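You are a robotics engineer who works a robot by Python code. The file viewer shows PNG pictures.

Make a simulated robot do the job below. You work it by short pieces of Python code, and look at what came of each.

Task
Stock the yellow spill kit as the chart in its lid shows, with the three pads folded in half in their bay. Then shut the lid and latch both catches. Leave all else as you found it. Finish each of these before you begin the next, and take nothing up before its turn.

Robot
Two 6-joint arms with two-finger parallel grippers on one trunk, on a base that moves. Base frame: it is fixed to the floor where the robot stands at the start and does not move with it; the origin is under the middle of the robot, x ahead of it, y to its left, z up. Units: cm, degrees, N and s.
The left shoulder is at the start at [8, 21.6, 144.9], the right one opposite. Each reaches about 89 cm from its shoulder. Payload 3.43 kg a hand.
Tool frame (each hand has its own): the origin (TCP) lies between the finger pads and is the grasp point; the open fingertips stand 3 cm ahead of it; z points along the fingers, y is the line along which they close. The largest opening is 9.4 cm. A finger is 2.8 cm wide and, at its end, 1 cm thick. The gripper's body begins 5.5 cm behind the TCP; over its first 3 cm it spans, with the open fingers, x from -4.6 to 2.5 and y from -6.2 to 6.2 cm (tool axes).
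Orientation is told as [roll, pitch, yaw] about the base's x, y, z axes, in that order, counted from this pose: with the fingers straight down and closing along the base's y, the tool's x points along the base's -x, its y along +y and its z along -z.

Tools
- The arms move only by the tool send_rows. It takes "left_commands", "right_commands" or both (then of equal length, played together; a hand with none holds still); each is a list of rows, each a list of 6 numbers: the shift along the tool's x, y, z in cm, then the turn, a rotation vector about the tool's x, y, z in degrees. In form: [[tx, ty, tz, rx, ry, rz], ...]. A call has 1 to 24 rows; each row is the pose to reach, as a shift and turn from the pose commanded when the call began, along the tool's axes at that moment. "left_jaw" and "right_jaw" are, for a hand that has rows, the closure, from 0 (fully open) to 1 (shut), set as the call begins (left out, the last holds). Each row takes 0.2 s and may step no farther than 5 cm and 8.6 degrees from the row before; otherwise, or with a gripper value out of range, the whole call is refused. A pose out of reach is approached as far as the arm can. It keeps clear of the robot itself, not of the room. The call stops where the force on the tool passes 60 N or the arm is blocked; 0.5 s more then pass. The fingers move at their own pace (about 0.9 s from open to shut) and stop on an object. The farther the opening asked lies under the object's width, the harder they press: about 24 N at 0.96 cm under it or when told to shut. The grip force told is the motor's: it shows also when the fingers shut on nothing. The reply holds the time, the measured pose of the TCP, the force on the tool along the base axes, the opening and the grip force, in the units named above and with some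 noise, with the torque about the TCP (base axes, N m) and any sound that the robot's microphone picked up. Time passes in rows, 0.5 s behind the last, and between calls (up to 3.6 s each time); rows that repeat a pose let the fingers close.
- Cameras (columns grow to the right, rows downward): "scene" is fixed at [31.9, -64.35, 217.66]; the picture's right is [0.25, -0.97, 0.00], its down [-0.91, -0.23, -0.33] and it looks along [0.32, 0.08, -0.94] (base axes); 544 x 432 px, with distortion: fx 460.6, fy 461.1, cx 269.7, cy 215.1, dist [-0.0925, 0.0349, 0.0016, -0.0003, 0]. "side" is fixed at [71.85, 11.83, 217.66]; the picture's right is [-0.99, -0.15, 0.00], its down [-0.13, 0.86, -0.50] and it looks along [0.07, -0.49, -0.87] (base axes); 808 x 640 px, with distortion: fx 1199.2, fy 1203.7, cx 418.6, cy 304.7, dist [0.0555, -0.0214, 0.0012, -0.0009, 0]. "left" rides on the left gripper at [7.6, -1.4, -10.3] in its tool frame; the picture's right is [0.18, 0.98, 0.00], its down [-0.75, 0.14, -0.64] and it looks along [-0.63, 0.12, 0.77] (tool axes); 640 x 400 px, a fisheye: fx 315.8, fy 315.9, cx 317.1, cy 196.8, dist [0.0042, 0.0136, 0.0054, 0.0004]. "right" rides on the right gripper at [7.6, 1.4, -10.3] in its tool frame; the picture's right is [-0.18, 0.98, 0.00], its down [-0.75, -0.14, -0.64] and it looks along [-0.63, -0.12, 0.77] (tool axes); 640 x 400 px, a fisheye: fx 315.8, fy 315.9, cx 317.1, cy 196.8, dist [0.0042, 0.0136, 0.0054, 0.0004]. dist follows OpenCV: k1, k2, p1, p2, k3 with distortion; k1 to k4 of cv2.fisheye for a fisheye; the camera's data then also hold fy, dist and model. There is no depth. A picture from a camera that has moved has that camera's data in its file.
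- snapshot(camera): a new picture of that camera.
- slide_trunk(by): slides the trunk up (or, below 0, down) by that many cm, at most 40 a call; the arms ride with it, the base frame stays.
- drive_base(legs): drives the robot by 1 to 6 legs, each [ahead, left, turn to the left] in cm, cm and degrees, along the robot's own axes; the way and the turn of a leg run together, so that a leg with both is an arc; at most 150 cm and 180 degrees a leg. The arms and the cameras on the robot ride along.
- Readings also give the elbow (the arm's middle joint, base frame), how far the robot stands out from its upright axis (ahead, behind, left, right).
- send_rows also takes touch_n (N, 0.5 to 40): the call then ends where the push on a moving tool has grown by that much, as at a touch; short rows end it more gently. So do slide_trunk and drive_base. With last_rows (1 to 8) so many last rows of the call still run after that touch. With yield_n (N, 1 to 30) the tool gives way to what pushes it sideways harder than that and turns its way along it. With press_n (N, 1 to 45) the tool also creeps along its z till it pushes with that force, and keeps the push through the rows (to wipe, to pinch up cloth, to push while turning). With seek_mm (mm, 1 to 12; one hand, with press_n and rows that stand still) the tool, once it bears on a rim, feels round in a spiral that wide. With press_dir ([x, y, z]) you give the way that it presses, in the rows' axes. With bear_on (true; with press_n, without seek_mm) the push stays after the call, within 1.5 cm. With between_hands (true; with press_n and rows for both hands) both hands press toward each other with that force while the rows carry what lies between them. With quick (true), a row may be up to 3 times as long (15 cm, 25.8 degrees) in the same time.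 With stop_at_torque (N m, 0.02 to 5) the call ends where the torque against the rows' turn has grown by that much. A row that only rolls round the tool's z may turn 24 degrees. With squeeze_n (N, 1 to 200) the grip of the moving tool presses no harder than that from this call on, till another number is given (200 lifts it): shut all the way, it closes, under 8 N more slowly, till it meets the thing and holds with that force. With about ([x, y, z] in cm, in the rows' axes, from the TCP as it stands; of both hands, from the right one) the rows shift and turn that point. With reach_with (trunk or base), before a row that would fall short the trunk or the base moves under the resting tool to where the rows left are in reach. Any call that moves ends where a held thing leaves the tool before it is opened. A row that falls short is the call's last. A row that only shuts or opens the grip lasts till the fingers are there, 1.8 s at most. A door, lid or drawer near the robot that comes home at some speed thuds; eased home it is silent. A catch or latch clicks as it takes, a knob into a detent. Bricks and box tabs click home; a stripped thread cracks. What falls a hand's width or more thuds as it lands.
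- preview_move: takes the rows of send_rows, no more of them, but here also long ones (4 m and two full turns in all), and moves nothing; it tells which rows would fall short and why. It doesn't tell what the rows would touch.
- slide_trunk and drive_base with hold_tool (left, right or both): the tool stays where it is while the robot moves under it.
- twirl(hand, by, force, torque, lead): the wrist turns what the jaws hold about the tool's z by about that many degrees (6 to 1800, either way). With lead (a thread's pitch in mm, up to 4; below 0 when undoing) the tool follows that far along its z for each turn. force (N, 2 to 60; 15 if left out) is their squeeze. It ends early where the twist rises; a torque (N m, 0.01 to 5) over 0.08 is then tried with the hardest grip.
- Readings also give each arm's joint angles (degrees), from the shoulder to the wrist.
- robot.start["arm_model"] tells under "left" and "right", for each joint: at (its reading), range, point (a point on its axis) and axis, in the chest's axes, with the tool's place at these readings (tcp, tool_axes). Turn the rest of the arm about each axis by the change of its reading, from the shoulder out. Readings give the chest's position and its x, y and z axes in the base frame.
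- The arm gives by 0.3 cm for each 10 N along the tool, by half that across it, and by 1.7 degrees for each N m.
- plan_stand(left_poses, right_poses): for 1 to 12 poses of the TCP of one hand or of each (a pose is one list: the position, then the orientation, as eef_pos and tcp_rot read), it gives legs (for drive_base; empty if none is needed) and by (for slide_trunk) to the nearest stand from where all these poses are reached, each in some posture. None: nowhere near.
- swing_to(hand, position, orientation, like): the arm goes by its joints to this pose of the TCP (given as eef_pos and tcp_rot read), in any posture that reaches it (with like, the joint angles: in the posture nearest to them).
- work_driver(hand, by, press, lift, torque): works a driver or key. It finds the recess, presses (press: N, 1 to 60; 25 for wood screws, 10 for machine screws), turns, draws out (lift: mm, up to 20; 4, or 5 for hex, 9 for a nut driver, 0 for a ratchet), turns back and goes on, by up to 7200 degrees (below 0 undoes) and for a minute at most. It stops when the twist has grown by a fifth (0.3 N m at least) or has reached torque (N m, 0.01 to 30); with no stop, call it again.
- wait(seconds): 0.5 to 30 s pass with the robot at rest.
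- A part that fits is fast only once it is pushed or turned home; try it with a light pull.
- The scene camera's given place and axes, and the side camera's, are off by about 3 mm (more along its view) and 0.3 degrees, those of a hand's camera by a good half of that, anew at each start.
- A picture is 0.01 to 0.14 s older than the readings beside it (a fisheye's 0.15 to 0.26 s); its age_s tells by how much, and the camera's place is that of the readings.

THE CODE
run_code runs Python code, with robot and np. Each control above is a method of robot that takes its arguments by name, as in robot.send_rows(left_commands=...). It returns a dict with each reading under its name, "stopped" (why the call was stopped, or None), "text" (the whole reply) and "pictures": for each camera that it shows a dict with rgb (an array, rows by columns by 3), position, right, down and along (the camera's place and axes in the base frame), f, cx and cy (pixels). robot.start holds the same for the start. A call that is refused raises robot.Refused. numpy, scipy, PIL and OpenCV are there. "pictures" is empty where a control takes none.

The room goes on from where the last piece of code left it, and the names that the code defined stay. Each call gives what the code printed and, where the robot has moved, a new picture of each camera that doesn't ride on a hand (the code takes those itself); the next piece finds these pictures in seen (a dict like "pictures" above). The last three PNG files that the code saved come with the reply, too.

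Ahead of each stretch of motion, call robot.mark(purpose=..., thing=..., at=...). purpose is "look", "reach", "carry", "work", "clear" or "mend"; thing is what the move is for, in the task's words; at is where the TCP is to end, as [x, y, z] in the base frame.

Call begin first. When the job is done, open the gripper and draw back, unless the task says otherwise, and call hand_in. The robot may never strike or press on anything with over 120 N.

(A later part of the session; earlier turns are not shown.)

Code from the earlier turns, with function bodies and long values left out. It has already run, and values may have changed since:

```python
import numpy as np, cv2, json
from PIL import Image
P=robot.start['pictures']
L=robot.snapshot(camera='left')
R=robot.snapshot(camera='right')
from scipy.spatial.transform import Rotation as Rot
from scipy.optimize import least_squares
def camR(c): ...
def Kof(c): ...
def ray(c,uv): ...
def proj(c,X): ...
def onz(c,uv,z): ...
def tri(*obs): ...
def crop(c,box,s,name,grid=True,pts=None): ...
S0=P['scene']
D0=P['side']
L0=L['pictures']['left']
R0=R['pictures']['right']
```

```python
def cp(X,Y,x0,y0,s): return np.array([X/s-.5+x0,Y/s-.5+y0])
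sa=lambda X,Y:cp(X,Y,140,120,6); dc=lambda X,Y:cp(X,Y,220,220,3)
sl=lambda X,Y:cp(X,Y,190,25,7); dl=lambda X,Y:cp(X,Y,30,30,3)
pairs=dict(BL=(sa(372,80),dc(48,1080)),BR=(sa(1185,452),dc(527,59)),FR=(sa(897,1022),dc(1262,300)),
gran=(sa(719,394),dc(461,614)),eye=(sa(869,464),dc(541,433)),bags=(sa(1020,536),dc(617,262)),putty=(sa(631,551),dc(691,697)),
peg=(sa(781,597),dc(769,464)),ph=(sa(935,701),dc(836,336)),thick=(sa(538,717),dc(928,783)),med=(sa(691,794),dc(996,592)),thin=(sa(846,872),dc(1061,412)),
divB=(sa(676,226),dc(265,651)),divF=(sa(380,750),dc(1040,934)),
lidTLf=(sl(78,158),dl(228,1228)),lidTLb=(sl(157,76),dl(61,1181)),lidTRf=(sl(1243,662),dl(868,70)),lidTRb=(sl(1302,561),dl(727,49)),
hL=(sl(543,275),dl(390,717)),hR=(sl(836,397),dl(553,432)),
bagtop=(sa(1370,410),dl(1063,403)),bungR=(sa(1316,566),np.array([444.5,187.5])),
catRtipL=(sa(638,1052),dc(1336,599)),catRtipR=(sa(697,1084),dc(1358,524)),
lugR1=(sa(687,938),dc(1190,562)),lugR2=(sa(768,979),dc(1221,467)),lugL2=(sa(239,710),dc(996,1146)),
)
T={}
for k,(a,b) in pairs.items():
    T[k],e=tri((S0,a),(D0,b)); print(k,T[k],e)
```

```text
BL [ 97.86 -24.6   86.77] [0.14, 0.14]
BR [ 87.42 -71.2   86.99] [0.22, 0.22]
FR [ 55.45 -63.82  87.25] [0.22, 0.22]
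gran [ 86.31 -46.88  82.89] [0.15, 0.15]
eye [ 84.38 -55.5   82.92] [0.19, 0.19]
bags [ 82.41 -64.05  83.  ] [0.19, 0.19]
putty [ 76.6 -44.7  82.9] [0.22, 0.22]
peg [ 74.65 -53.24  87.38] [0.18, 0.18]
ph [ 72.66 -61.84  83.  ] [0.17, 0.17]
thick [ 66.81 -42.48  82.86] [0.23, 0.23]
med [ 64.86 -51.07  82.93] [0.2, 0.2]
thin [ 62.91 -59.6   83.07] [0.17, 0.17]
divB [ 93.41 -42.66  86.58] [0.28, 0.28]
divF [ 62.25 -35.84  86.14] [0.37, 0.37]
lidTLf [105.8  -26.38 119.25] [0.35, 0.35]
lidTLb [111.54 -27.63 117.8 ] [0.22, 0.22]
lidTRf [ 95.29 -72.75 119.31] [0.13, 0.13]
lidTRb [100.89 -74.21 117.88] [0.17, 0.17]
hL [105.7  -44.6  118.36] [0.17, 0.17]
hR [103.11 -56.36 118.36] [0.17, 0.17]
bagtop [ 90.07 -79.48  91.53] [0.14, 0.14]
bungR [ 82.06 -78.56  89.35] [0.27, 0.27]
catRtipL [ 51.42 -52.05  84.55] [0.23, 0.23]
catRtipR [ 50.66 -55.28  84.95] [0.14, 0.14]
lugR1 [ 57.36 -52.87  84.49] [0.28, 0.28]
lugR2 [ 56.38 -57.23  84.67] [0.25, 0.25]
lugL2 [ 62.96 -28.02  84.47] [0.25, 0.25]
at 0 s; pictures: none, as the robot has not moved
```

```python
sb=lambda X,Y:cp(X,Y,0,0,6); h2=lambda X,Y:cp(X,Y,0,0,2); s3=lambda X,Y:cp(X,Y,0,0,3)
print('pad corner',tri((S0,sb(776,1370)),(L0,h2(500,366)),(R0,h2(1176,363))))
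print('pad corner LR',tri((L0,h2(500,366)),(R0,h2(1176,363))))
print('table FR',tri((S0,s3(953,1010)),(R0,h2(246,287))))
print('kit FL',tri((S0,sa(48,587)),(R0,h2(1143,468))))
print('kit FR',tri((S0,sa(897,1022)),(R0,h2(441,468)),(D0,dc(1262,300))))
print('tape',tri((S0,sb(841,639)),(R0,h2(1124,633))))
for zt in (80.5,81):
  print('z',zt)
  for n,uv in dict(tFR=s3(953,1010),tBR=s3(1215,440),tBL=s3(238,22),w1=sb(776,1370),w2=sb(1052,940),w3=sb(640,742),w4=sb(352,1143),g1=sb(308,1125),g2=sb(596,722),g3=sb(222,545),y1=sb(617,691),y3=sb(516,176),y4=sb(244,512),y2=sb(880,330)).items():
    print(n,onz(S0,uv,zt))
print('tFL',onz(L0,h2(1133,546),81),'g4',onz(L0,h2(1078,548),81))
de=lambda X,Y:cp(X,Y,0,440,5)
print('ph base',onz(D0,de(315,522),81),'bung base',onz(D0,de(250,830),81),'putty base',onz(D0,de(858,575),81))
print('gran base',onz(S0,sb(924,480),81),'eye',onz(S0,sb(1022,750),81),'tape',onz(S0,sb(858,680),81))
```

```text
pad corner (array([ 62.72, -10.19,  80.37]), [0.59, 0.2, 0.55])
pad corner LR (array([ 62.06, -10.22,  80.8 ]), [0.08, 0.08])
table FR (array([ 45.83, -75.23,  78.53]), [0.1, 0.1])
kit FL (array([ 65.98, -16.96,  86.93]), [0.56, 0.56])
kit FR (array([ 55.65, -63.36,  86.95]), [0.56, 1.01, 0.59])
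tape (array([103.74,   0.49,  84.17]), [0.82, 0.82])
z 80.5
tFR [ 45.73 -75.05  80.5 ]
tBR [113.44 -90.27  80.5 ]
tBL [143.2   41.03  80.5 ]
w1 [ 63.23 -10.49  80.5 ]
w2 [ 90.6  -16.75  80.5 ]
w3 [96.87 10.53 80.5 ]
w4 [69.6  16.92 80.5 ]
g1 [69.98 19.78 80.5 ]
g2 [97.5  13.56 80.5 ]
g3 [103.61  40.69  80.5 ]
y1 [99.72 13.13 80.5 ]
y3 [133.62  34.03  80.5 ]
y4 [106.09  40.36  80.5 ]
y2 [127.52   6.97  80.5 ]
z 81
tFR [ 45.68 -75.01  81.  ]
tBR [113.14 -90.17  81.  ]
tBL [142.8   40.65  81.  ]
w1 [ 63.11 -10.69  81.  ]
w2 [ 90.38 -16.92  81.  ]
w3 [96.63 10.26 81.  ]
w4 [69.46 16.63 81.  ]
g1 [69.84 19.48 81.  ]
g2 [97.26 13.27 81.  ]
g3 [103.34  40.3   81.  ]
y1 [99.48 12.85 81.  ]
y3 [133.25  33.68  81.  ]
y4 [105.82  39.98  81.  ]
y2 [127.18   6.71  81.  ]
tFL [73.77 54.56 81.  ] g4 [74.32 45.56 81.  ]
ph base [119.8 -27.4  81. ] bung base [119.1  -20.24  81.  ] putty base [106.96 -27.95  81.  ]
gran base [117.42   0.31  81.  ] eye [101.37 -11.41  81.  ] tape [103.48  -0.65  81.  ]
at 0 s; pictures: none, as the robot has not moved
```

```python
AM=robot.start['arm_model']; R0t=np.diag([-1.,1,-1])
def rpy2R(r): return Rot.from_euler('xyz',r,degrees=True).as_matrix()@R0t
def R2rpy(R): return Rot.from_matrix(R@R0t).as_euler('xyz',degrees=True)
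def rod(a,t):
    K=np.array([[0,-a[2],a[1]],[a[2],0,-a[0]],[-a[1],a[0],0]]); return np.eye(3)+np.sin(t)*K+(1-np.cos(t))*K@K
def fk(h,q):
    m=AM[h]; R=np.eye(3); t=np.zeros(3); pts=[]
    for i in range(7):
        p=np.array(m['point'][i]); a=np.array(m['axis'][i]); pts.append(R@p+t)
        if np.linalg.norm(a)<.5: continue
        Ri=rod(a/np.linalg.norm(a),np.radians(q[i]-m['at'][i])); t=t+R@(p-Ri@p); R=R@Ri
    return R@np.array(m['tcp'])+t, R@np.array(m['tool_axes']).T, np.array(pts)
IDX=[0,1,3,4,5,6]
def ik(h,p,R,chest,q0):
    cp_,cR=chest; pl=cR.T@(np.array(p)-cp_); Rl=cR.T@R; rg=np.array(AM[h]['range'])[IDX]
    def f(x):
        q=np.zeros(7);q[IDX]=x; a,b,_=fk(h,q)
        return np.r_[a-pl,20*Rot.from_matrix(b@Rl.T).as_rotvec()]
    x0=np.clip(np.array(q0,float)[IDX],rg[:,0]+.01,rg[:,1]-.01)
    s=least_squares(f,x0,bounds=(rg[:,0],rg[:,1]),xtol=1e-5,ftol=1e-6,max_nfev=60); q=np.zeros(7);q[IDX]=s.x
    return q,np.linalg.norm(s.fun),fk(h,q)[2]@cR.T+cp_
TH=-12.65; RT=Rot.from_euler('z',TH,degrees=True).as_matrix()
W=lambda u,v,z:RT@np.array([u,v,z],float)
U=lambda X:np.array(X,float)@RT
for k in T: print(k,U(T[k]))
# hidden map
LID=dict(o=np.array([101.0,87.0]),a=np.radians(14.1))
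def in_lid(Pu,m=0):
    d=Pu[...,[0,2]]-LID['o']; a=LID['a']; s=d[...,0]*np.sin(a)+d[...,1]*np.cos(a); n=d[...,0]*np.cos(a)-d[...,1]*np.sin(a)
    return (s>-m)&(s<33.3+m)&(n>-m)&(n<6+m)&(Pu[...,1]>-50.2-m)&(Pu[...,1]<-2.6+m)
for u in range(130,98,-2):
    row=''
    for v in range(30,-66,-2):
        vis=False
        for z in (82,89):
          X=W(u,v,z)
          for c in (S0,D0):
            uv=proj(c,X); h_,w_=c['rgb'].shape[:2]
            if 0<uv[0]<w_ and 0<uv[1]<h_:
                pts=U(X+np.linspace(0,.5,200)[:,None]*(c['position']-X))
                if not in_lid(pts).any(): vis=True
        row+='.' if vis else '#'
    print(u,row)
print('v from 30 step -2')
crop(S0,(0,280,260,432),5,'a.png',pts=proj(S0,[[0,0,30],[30,0,30],[0,30,30],[0,-30,30],[0,0,60],[15,0,60],[15,0,90]]))
```

```text
BL [100.87  -2.57  86.77]
BR [100.89 -50.33  86.99]
FR [ 68.08 -50.13  87.25]
gran [ 94.48 -26.84  82.89]
eye [ 94.49 -35.67  82.92]
bags [ 94.43 -44.45  83.  ]
putty [ 84.53 -26.84  82.9 ]
peg [ 84.5  -35.6   87.38]
ph [ 84.43 -44.43  83.  ]
thick [ 74.49 -26.82  82.86]
med [ 74.47 -35.63  82.93]
thin [ 74.43 -44.38  83.07]
divB [100.48 -21.17  86.58]
divF [ 68.59 -21.34  86.14]
lidTLf [109.01  -2.57 119.25]
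lidTLb [114.88  -2.53 117.8 ]
lidTRf [108.91 -50.11 119.31]
lidTRb [114.7  -50.31 117.88]
hL [112.9  -20.37 118.36]
hR [112.95 -32.42 118.36]
bagtop [105.29 -57.82  91.53]
bungR [ 97.27 -58.69  89.35]
catRtipL [ 61.57 -39.53  84.55]
catRtipR [ 61.54 -42.84  84.95]
lugR1 [ 67.55 -39.03  84.49]
lugR2 [ 67.54 -43.5   84.67]
lugL2 [ 67.56 -13.55  84.47]
130 .........######.................................
128 .........####........###################........
126 .........###.........###################........
124 .....................###################........
122 ....................####################........
120 ....................####################........
118 ...................#####################........
116 ...................#####################........
114 ..................######################........
112 ..................######################........
110 ..................######################........
108 .................########################.......
106 .................########################.......
104 .................#######################........
102 ................................................
100 ................................................
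v from 30 step -2
at 0 s; pictures: a.png
```

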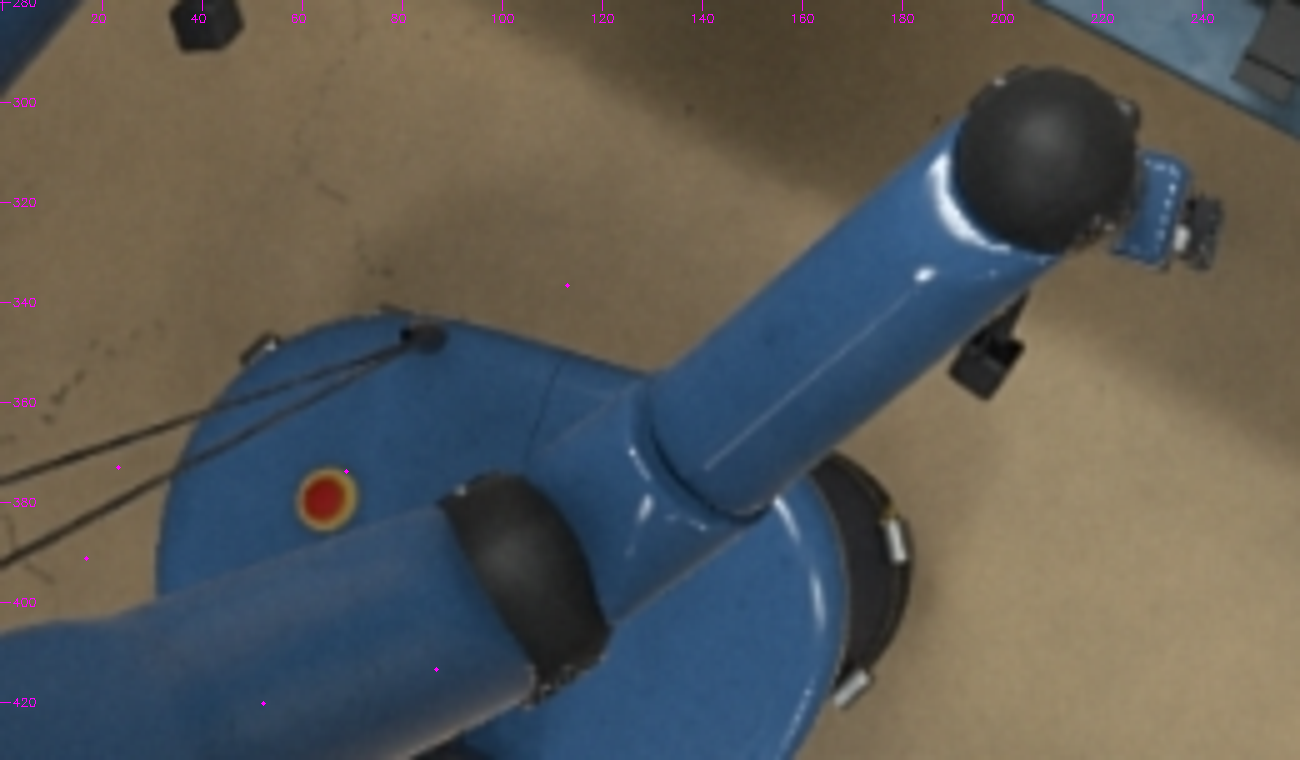

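```python
def TR(yaw,tilt=0,tdir=None):
    """table-frame tool orientation -> base R. yaw: where the camera looks (deg from +u); tilt: fingers lean toward tdir (default yaw)"""
    if tdir is None: tdir=yaw
    ax=np.array([np.sin(np.radians(tdir)),-np.cos(np.radians(tdir)),0])
    return RT@rod(ax,np.radians(tilt))@Rot.from_euler('z',yaw,degrees=True).as_matrix()@R0t
print(U(TR(0,30)[:,2]),U(TR(-90,30)[:,2]))
def chest_at(u,v,z,hd=0): return (W(u,v,z),RT@Rot.from_euler('z',hd,degrees=True).as_matrix())
def tryp(h,ch,name,p,R,q0=None):
    best=None
    for s in ([q0] if q0 is not None else [[0,30,0,70,0,-80,0],[0,30,0,70,60,-80,-60],[0,30,0,70,-60,-80,60]]):
        r=ik(h,W(*p),R,ch,s)
        if best is None or r[1]<best[1]-.01: best=r
    q,e,pts=best; print(f'{h[0]} {name:10s} err {e:4.1f} q',np.round(q[IDX]),'elbow',np.round(U(pts[3])),'wrist',np.round(U(pts[5]))); return q
for ch in (chest_at(46,-6,134),):
    tryp('left',ch,'gran',(114.5,26,89.5),TR(-60,0))
    tryp('left',ch,'gran up',(114.5,26,100),TR(-60,0))
    tryp('left',ch,'eye',(101.4,11,88),TR(0,0))
    tryp('left',ch,'tape',(101,22,84.5),TR(0,0))
    tryp('left',ch,'putty',(110.5,-4,84),TR(90,50,-90))
    tryp('left',ch,'putty',(110.5,-4,84),TR(-90,35,-90))
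    tryp('left',ch,'ph',(123,-.6,86.5),TR(-20,25))
    tryp('left',ch,'thin',(120.6,6.2,85),TR(-10,20))
    for k in ('gran','eye','putty','peg','ph','thick','thin'):
        p=U(T[k]); tryp('left',ch,'h '+k,(p[0],p[1],87),TR(-45,0))
    tryp('left',ch,'h thin up',(74.4,-44.4,100),TR(-70,20))
    tryp('right',ch,'bags',(105.3,-57.8,89.5),TR(0,0))
    tryp('right',ch,'bung',(97.3,-58.7,86),TR(0,0))
    for z in (87,97):
      tryp('right',ch,'h bags',(94.4,-44.4,z),TR(0,0))
      tryp('right',ch,'h med',(74.5,-35.6,z),TR(0,0))
      tryp('right',ch,'h med',(74.5,-35.6,z),TR(-20,15))
# table legs
print('left leg foot',U(tri((L0,h2(884,228)),(R0,h2(1134,152)))[0]),'right leg foot',U(tri((L0,h2(265,2)),(R0,h2(513,72)))[0]))
```

```text
[ 0.5  -0.   -0.87] [ 0.   -0.5  -0.87]
l gran       err  0.0 q [ 10.  48.  43.  -0. -92. -70.] elbow [ 83.  21. 113.] wrist [114.  26. 110.]
l gran up    err  0.0 q [  10.   50.   59.   -0. -109.  -70.] elbow [ 84.  21. 114.] wrist [114.  26. 121.]
l eye        err  0.0 q [  -6.   21.   88.   -0. -109.    6.] elbow [ 70.  14. 102.] wrist [101.  11. 109.]
l tape       err  0.0 q [   8.   20.   84.   -0. -104.   -8.] elbow [ 70.  18. 101.] wrist [101.  22. 105.]
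l putty      err  0.0 q [ -4.  43.  30.  52. -76.  79.] elbow [ 81.  14. 110.] wrist [111.  12.  97.]
l putty      err  0.0 q [ -8.  40.  43.  35. -79. -88.] elbow [ 80.  12. 109.] wrist [110.   8. 101.]
l ph         err  0.2 q [-12.  59.  12.   4. -47. -10.] elbow [ 86.   9. 119.] wrist [115.   2. 105.]
l thin       err  0.0 q [ -8.  48.  34.   1. -62.  -2.] elbow [ 83.  12. 112.] wrist [114.   7. 104.]
l h gran     err  0.0 q [-46.  41.  52.   0. -93.   1.] elbow [ 72.  -4. 109.] wrist [ 94. -27. 108.]
l h eye      err  1.5 q [-52.  62.  12.   0. -71.   7.] elbow [ 75. -11. 120.] wrist [ 93. -34. 108.]
l h putty    err  0.0 q [ -54.   28.   75.    0. -103.    9.] elbow [ 66.  -1. 104.] wrist [ 85. -27. 108.]
l h peg      err  0.0 q [-59.  44.  48.   0. -91.  14.] elbow [ 68.  -8. 110.] wrist [ 84. -36. 108.]
l h ph       err  2.9 q [-63.  62.  12.   0. -69.  18.] elbow [ 69. -15. 120.] wrist [ 83. -41. 108.]
l h thick    err  0.0 q [ -64.   20.   88.    0. -108.   19.] elbow [ 61.   1. 101.] wrist [ 74. -27. 108.]
l h thin     err  0.2 q [-71.  61.  12.   0. -73.  26.] elbow [ 65. -16. 120.] wrist [ 74. -44. 108.]
l h thin up  err  0.0 q [-71.  40.  76.  -0. -96.   1.] elbow [ 62.  -9. 109.] wrist [ 72. -38. 119.]
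r bags       err  0.0 q [ 31.  43.  53.   0. -96. -31.] elbow [ 78. -42. 110.] wrist [105. -58. 110.]
r bung       err  0.0 q [  36.   30.   70.    0. -100.  -36.] elbow [ 71. -40. 105.] wrist [ 97. -59. 107.]
r h bags     err  0.0 q [  23.   15.   96.    0. -110.  -23.] elbow [ 66. -32. 100.] wrist [ 94. -44. 108.]
r h med      err  0.0 q [  21.  -20.  132.    0. -113.  -21.] elbow [ 46. -24.  99.] wrist [ 75. -36. 108.]
r h med      err  0.0 q [ 22. -29. 137.   0. -93.  -2.] elbow [ 40. -22. 101.] wrist [ 70. -34. 107.]
r h bags     err  4.1 q [  23.   15.  109.    0. -115.  -23.] elbow [ 66. -33. 100.] wrist [ 92. -43. 115.]
r h med      err  4.6 q [  21.  -22.  147.    0. -115.  -21.] elbow [ 45. -24.  99.] wrist [ 71. -34. 114.]
r h med      err  2.5 q [  22.  -19.  147.    1. -115.   -2.] elbow [ 46. -24.  99.] wrist [ 72. -35. 115.]
left leg foot [63.05 64.6   4.49] right leg foot [ 65.1  -58.94  -1.35]
at 0 s; pictures: none, as the robot has not moved
```

```python
ST=dict(robot.start)
def upd(r,show=True):
    global ST
    for k,v in r.items():
        if k not in('pictures',): ST[k]=v
    if show: rep(r)
    return r
def rep(r):
    s=f"t={r.get('clock')} stop={r.get('stopped')}"
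    for h in('left','right'):
        if h+'_eef_pos' in r: s+=f"\n {h[0]} uvz={U(r[h+'_eef_pos'])} rot={r[h+'_tcp_rot']} F={U(r[h+'_wrist_force'])} w={r[h+'_grip_width']} g={r[h+'_gripper_force']} q={r[h+'_joint angles']}"
    print(s)
    for ln in r['text'].split('\n'):
        if not any(ln.startswith(k) for k in('clock','left_','right_','trunk travel','robot x','stands','chest')): print('  >',ln)
def pose(h): return np.array(ST[h+'_eef_pos'],float),rpy2R(ST[h+'_tcp_rot'])
def chest(): return np.array(ST['chest position'],float),np.array(ST['chest axes'],float).T
def leg_to(u,v,hd=0):
    x,y,a=ST['robot x, y, heading']; d=W(u,v,0)[:2]-[x,y]; th=np.radians(TH+hd-a)
    c=np.radians(a)+th/2; k=1/np.sinc(th/2/np.pi)
    return [float(k*(np.cos(c)*d[0]+np.sin(c)*d[1])),float(k*(-np.sin(c)*d[0]+np.cos(c)*d[1])),float(np.degrees(th))]
ch=chest_at(48,-12,145)
tryp('right',ch,'bags',(105.3,-57.8,89.5),TR(0,0))
for z in (86,97): tryp('right',ch,'h med',(74.5,-35.6,z),TR(0,0))
tryp('right',ch,'h bags',(94.4,-44.4,100),TR(0,0))
ch=chest_at(48,-12,131)
tryp('left',ch,'gran',(114.5,26,89.5),TR(-60,0)); tryp('left',ch,'ph',(123,-.6,86.5),TR(-40,28)); tryp('left',ch,'h ph',(84.4,-44.4,86),TR(-60,28)); tryp('left',ch,'h eye',(94.5,-35.7,88),TR(-45,0))
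lg=leg_to(48,-12); print(lg)
e=W(48+40.7,-12-48.5,100.2)
robot.mark(purpose='reach',thing='spill kit',at=[float(x) for x in e])
r=upd(robot.drive_base(legs=[lg])); print(r['robot x, y, heading'],U(r['chest position']),r['stands out'])
def snap(h):
    return robot.snapshot(camera=h)['pictures'][h]
def big(c,name,s=2,pts=None):
    h_,w_=c['rgb'].shape[:2]; crop(c,(0,0,w_,h_),s,name,pts=pts)
L1=snap('left');R1=snap('right'); big(L1,'l.png');big(R1,'r.png')
```

```text
r bags       err  0.0 q [ 26.  35.  48.   0. -83. -26.] elbow [ 77. -44. 118.] wrist [105. -58. 110.]
r h med      err  0.0 q [  6. -27. 115.   0. -89.  -6.] elbow [ 43. -32. 111.] wrist [ 75. -36. 107.]
r h med      err  0.0 q [   6.  -26.  135.    0. -109.   -6.] elbow [ 43. -32. 111.] wrist [ 75. -36. 118.]
r h bags     err  0.3 q [  16.    9.  106.    0. -115.  -16.] elbow [ 65. -36. 110.] wrist [ 94. -44. 120.]
l gran       err  0.0 q [ 16.  46.  52.  -0. -99. -76.] elbow [ 84.  17. 109.] wrist [114.  26. 110.]
l ph         err  0.0 q [ -4.  44.  47.  17. -69. -39.] elbow [ 84.   8. 108.] wrist [116.   6. 105.]
l h ph       err  0.0 q [-63.  27.  77.  -1. -75.   3.] elbow [ 65.  -8. 100.] wrist [ 80. -36. 104.]
l h eye      err  0.0 q [-50.  43.  56.   0. -99.   5.] elbow [ 74. -11. 107.] wrist [ 94. -36. 109.]
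[46.4105889661916, -17.006471495208757, -12.55]
t=4.5 stop=None
 l uvz=[ 94.21 -16.39 100.56] rot=[0.0, 0.1, -12.2] F=[0.02 0.82 1.  ] w=9.4 g=0.0 q=[-35.1, 19.5, 0.0, 93.9, 0.0, -113.4, 35.1]
 r uvz=[ 89.42 -60.   100.16] rot=[0.0, 0.0, -12.1] F=[-0.23 -0.36 -1.2 ] w=9.4 g=0.1 q=[39.5, 13.5, 0.0, 101.8, 0.0, -115.2, -39.7]
[44.75, -21.76, -12.2] [ 48.39 -11.78 144.85] [51.0, 39.0, 36.0, 55.0]
at 4 s; pictures: scene, side, l.png, r.png
```

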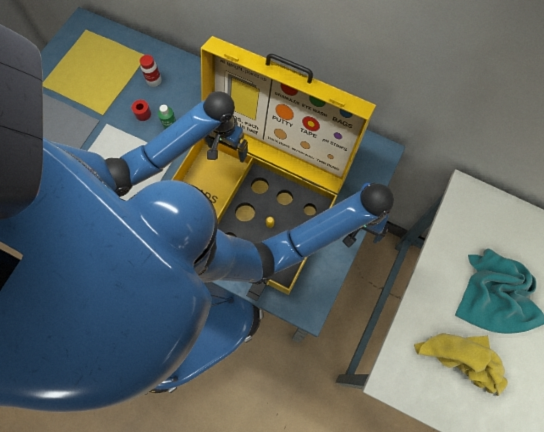

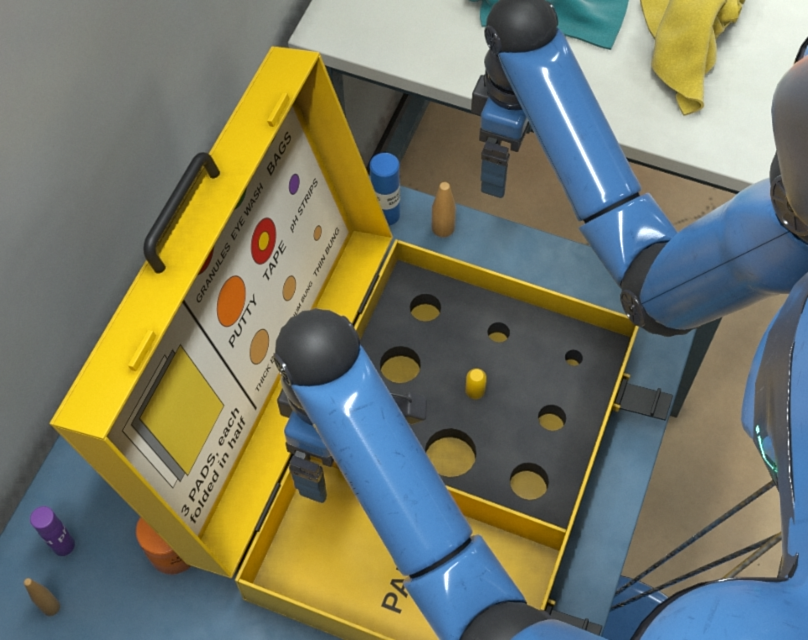

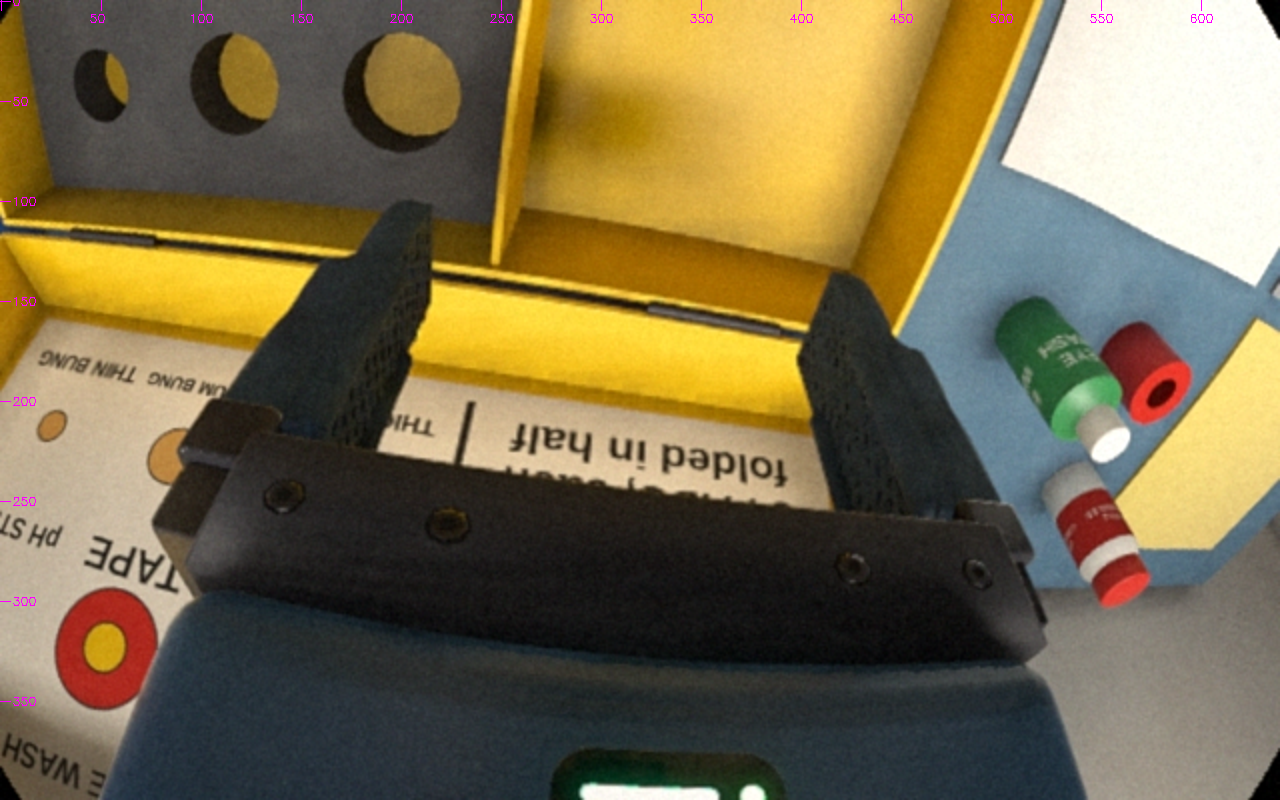

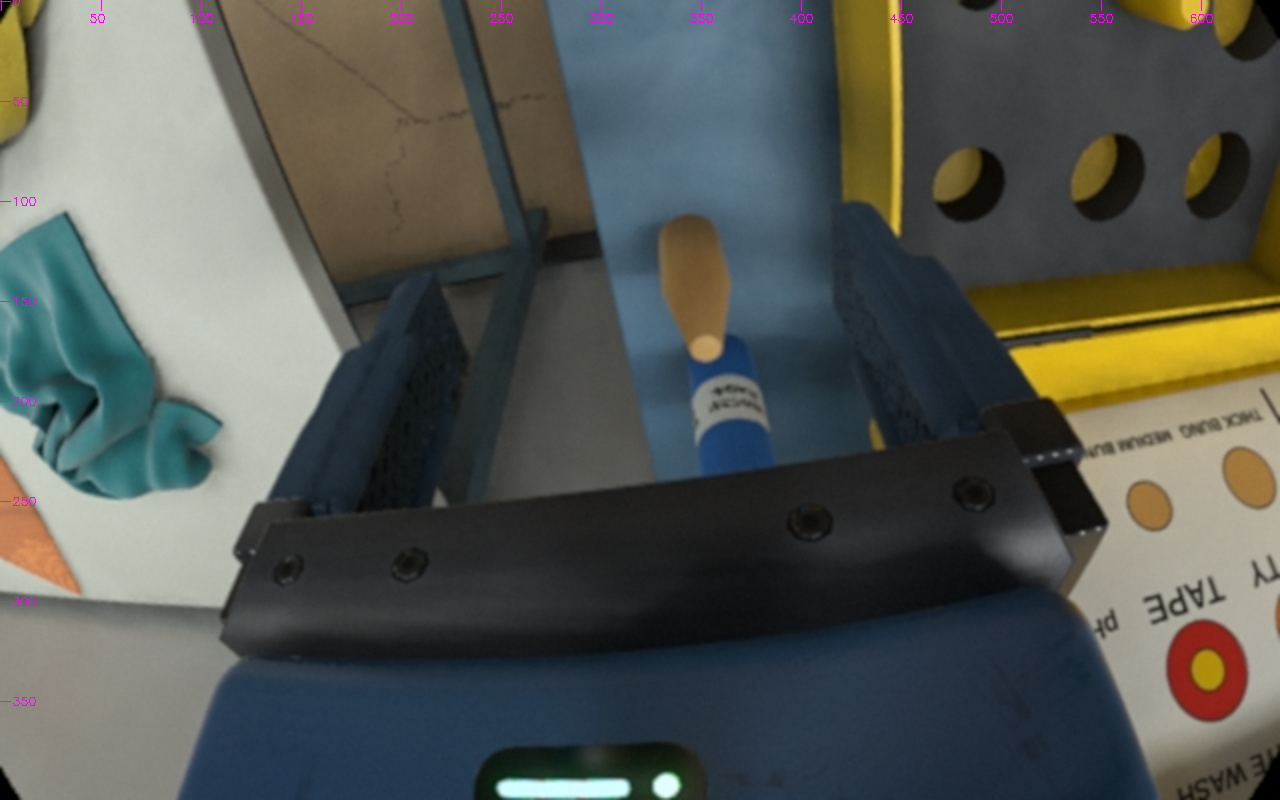

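```python
from scipy.ndimage import map_coordinates,gaussian_filter
def prep(c):
    if '_g' not in c: c['_g']=gaussian_filter(np.sqrt(c['rgb'].astype(float)+4),(0.7,0.7,0))
    return c['_g']
def edges(c,uv,nrm,w=5,thr=.35,mode='first'):
    g=prep(c); ts=np.arange(w,-w-.01,-.25); out=[]; H,Wd=g.shape[:2]
    for p,n in zip(uv,nrm):
        q=p+ts[:,None]*n
        if q.min()<1 or q[:,0].max()>Wd-2 or q[:,1].max()>H-2: out.append([np.nan]*2); continue
        pr=np.stack([map_coordinates(g[...,k],[q[:,1],q[:,0]],order=1) for k in range(3)],1)
        d=np.linalg.norm(pr[4:]-pr[:-4],axis=1); tt=ts[2:-2]
        cand=[i for i in range(1,len(d)-1) if d[i]>=d[i-1] and d[i]>d[i+1] and d[i]>thr and d[i]>.3*d.max()]
        if not cand: out.append([np.nan]*2); continue
        i=cand[0] if mode=='first' else max(cand,key=lambda j:d[j])
        lo,hi=max(i-3,0),min(i+4,len(d)); ww=np.maximum(d[lo:hi]-.6*d[i],0); out.append(p+(ww@tt[lo:hi]/ww.sum())*n)
    return np.array(out)
def circ(u,v,z,r,n=48):
    a=np.arange(n)*2*np.pi/n; return np.c_[u+r*np.cos(a),v+r*np.sin(a),np.full(n,z)]@RT.T
def circ_edges(c,u,v,z,r,w=5,thr=.5,mode='first',n=48):
    uv=proj(c,circ(u,v,z,r,n)); t=np.roll(uv,-1,0)-np.roll(uv,1,0); nr=np.c_[t[:,1],-t[:,0]]; nr/=np.linalg.norm(nr,axis=1)[:,None]
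    if np.sum(nr*(uv-uv.mean(0)))<0: nr=-nr
    e=edges(c,uv,nr,w,thr,mode); return e[np.isfinite(e[:,0])]
def fitc(c,e,z,x0):
    X=U(onz(c,e,z))[:,:2]
    s=least_squares(lambda x:np.linalg.norm(X-x[:2],axis=1)-x[2],x0,loss='cauchy',f_scale=.04)
    return s.x,np.median(np.abs(s.fun))
def fit_hole(c,u,v,z,r,ws=(9,5,3),**k):
    x=np.array([u,v,r])
    for w in ws:
        e=circ_edges(c,x[0],x[1],z,x[2],w,**k)
        if len(e)<10: return None,None,None
        x,m=fitc(c,e,z,x)
    return x,m,e
HR=dict(gran=2.82,eye=2.55,bags=2.0,putty=3.12,ph=1.4,thick=2.3,med=1.75,thin=1.12)
E={}
for k,r_ in HR.items():
    p=U(T[k])
    for n,c in dict(S=S0,D=D0,L=L1,R=R1).items():
        if n in'LR' and k not in('gran','eye','bags'): continue
        x,m,e=fit_hole(c,p[0],p[1],82.9,r_,ws=(3,2,2) if n=='S' else (7,4,3)); E[k,n]=e; print(k,n,x,round(m,3),len(e))
crop(L1,(0,0,320,160),4,'l.png',pts=np.vstack([E[k,'L'] for k in('gran','eye','bags')]))
crop(R1,(320,0,640,260),4,'r.png',pts=np.vstack([E[k,'R'] for k in('gran','eye','bags')]))
```

```text
gran S [ 94.63 -26.87   2.79] 0.036 48
gran D [ 94.31 -26.76   2.81] 0.013 48
gran L [ 94.16 -27.14   2.85] 0.015 48
gran R [ 94.08 -26.02   2.8 ] 0.013 48
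eye S [ 94.69 -35.72   2.55] 0.037 48
eye D [ 94.3  -35.58   2.56] 0.017 48
eye L [ 94.12 -36.08   2.6 ] 0.013 48
eye R [ 94.09 -35.     2.57] 0.02 48
bags S [ 94.69 -44.51   2.01] 0.037 48
bags D [ 94.28 -44.39   2.01] 0.01 48
bags L [ 94.08 -45.02   2.03] 0.018 48
bags R [ 94.09 -43.94   2.02] 0.014 48
putty S [ 84.68 -26.87   3.12] 0.037 48
putty D [ 84.29 -26.74   3.11] 0.013 48
ph S [ 84.65 -44.48   1.44] 0.04 47
ph D [ 84.26 -44.39   1.41] 0.01 48
thick S [ 74.66 -26.83   2.35] 0.028 48
thick D [ 74.26 -26.72   2.31] 0.013 48
med S [ 74.66 -35.65   1.76] 0.034 48
med D [ 74.25 -35.54   1.71] 0.012 48
thin S [ 74.64 -44.46   1.17] 0.045 47
thin D [ 74.24 -44.37   1.09] 0.009 48
at 4 s; pictures: l.png, r.png
```

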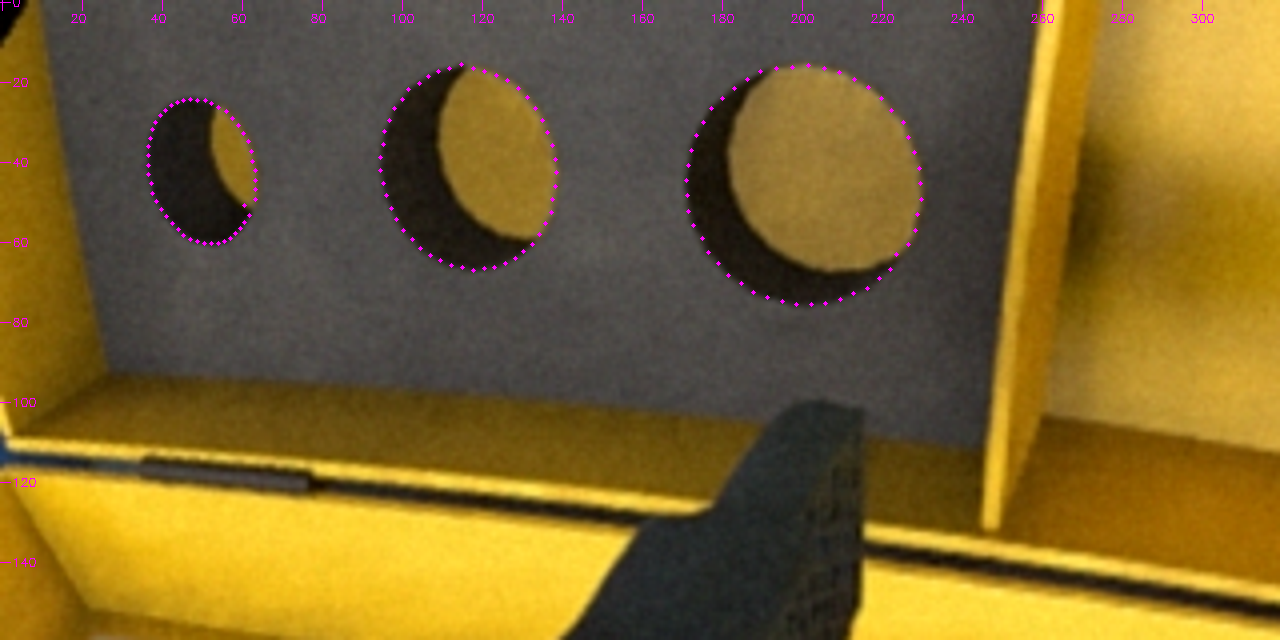

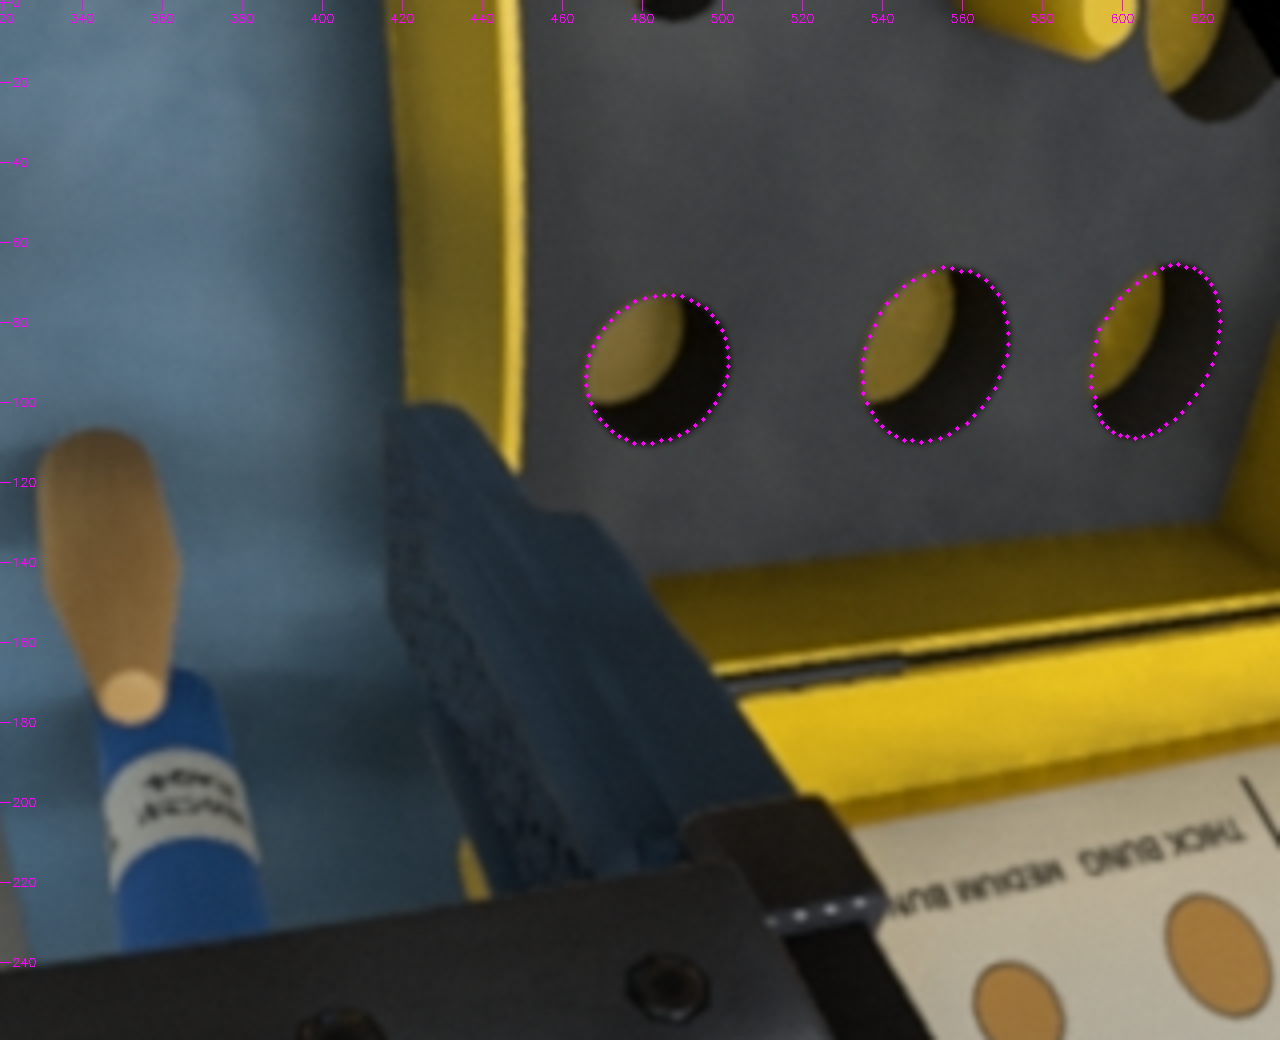

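```python
from scipy.spatial import ConvexHull
def parts(c,u,v,z0,prof,n=40):
    C=[proj(c,circ(u,v,z0+h,r,n)) for h,r in prof]; out=[]
    for a,b in zip(C[:-1],C[1:]):
        p=np.vstack([a,b]); H=ConvexHull(p); out.append((p[H.vertices],H.equations))
    return out
def sdist(ps,q): return np.min([np.max(q@eq[:,:2].T+eq[:,2],axis=1) for _,eq in ps],axis=0)
def outline(ps,step=2.):
    Pp=[];Nn=[]
    for vtx,_ in ps:
        cl=np.vstack([vtx,vtx[:1]]); s=np.r_[0,np.cumsum(np.linalg.norm(np.diff(cl,axis=0),axis=1))]; t=np.arange(0,s[-1],step)
        q=np.c_[np.interp(t,s,cl[:,0]),np.interp(t,s,cl[:,1])]; d=np.roll(q,-1,0)-np.roll(q,1,0); n=np.c_[d[:,1],-d[:,0]]; n/=np.linalg.norm(n,axis=1)[:,None]+1e-9
        k=sdist(ps,q)>-.15; Pp.append(q[k]);Nn.append(n[k])
    return np.vstack(Pp),np.vstack(Nn)
def fit_rev(views,x0,model,sig,ws=(6,4,2.5,2),masks=None,thr=.45,shift=None):
    """model(x)->(u,v,z0,prof); shift: list of bool, view gets a free 2D image shift"""
    x0=np.array(x0,float); x=x0.copy(); nv=len(views); shift=shift or [False]*nv; sh=np.zeros((nv,2)); n=len(x0)
    for w in ws:
        Es=[]
        for i,c in enumerate(views):
            q,nr=outline(parts(c,*model(x))); q=q+sh[i]
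            if masks and masks[i] is not None: k=masks[i](q); q,nr=q[k],nr[k]
            e=edges(c,q,nr,w,thr,'max'); Es.append(e[np.isfinite(e[:,0])])
        def f(y):
            s=y[n:].reshape(-1,2); rs=[]
            for i,(c,e) in enumerate(zip(views,Es)):
                d=sdist(parts(c,*model(y[:n])),e-s[i]); rs.append(np.sign(d)*np.sqrt(np.log1p((d/.6)**2)))
            return np.r_[np.concatenate(rs),(y[:n]-x0)/sig,(s/np.where(shift,2.,.01)[:,None]).ravel()]
        s=least_squares(f,np.r_[x,sh.ravel()],diff_step=None,max_nfev=25); x=s.x[:n]; sh=s.x[n:].reshape(-1,2)
    return x,Es,sh
def showfit(views,mod,Es,name,sh=None,pad=14,H=520):
    ims=[]
    for i,(c,e) in enumerate(zip(views,Es)):
        q,_=outline(parts(c,*mod),3.); q=q+(sh[i] if sh is not None else 0)
        x0,y0=np.floor(q.min(0)-pad).astype(int); x1,y1=np.ceil(q.max(0)+pad).astype(int); s=max(1,H//(y1-y0))
        im=crop(c,(x0,y0,x1,y1),s,'tmp.jpg',grid=False,pts=q); ims.append(np.pad(im,((0,max(0,H-im.shape[0])),(0,4),(0,0)))[:H])
    Image.fromarray(np.hstack(ims)).save(name)
ZT=81.2
bung=lambda x:(x[0],x[1],x[2],[(0,x[3]),(x[4],x[3]),(x[5],x[6])])
x,Es,sh=fit_rev([R1,D0,S0],[97,-58.6,ZT,1.5,4.5,8.3,.6],bung,np.array([1,1,.3,.3,1,1,.3]),shift=[False,True,True]); print(x,sh); XB=x
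showfit([R1,D0,S0],bung(x),Es,'a.png',sh)
cyl=lambda x:(x[0],x[1],x[2],[(0,x[3]),(x[4],x[3])])
x,Es,sh=fit_rev([R1,D0,S0],[105,-57.7,ZT,1.8,10.5],cyl,np.array([1,1,.3,.3,1]),shift=[False,True,True],masks=[lambda q:(q[:,1]<232)&((q[:,1]>182)|(q[:,0]>363)),lambda q:(q[:,1]<175)|(q[:,0]>392),None]); print(x,sh); XBag=x
showfit([R1,D0,S0],cyl(x),Es,'b.png',sh)
```

```text
[ 96.56 -58.35  80.79   1.56   4.58   9.53   0.66] [[-0.    0.  ]
 [-3.24  0.69]
 [ 1.89 -0.98]]
[104.54 -57.43  80.83   1.89  11.32] [[-0.   -0.  ]
 [-3.03 -0.15]
 [ 2.17 -0.79]]
at 4 s; pictures: a.png, b.png
```

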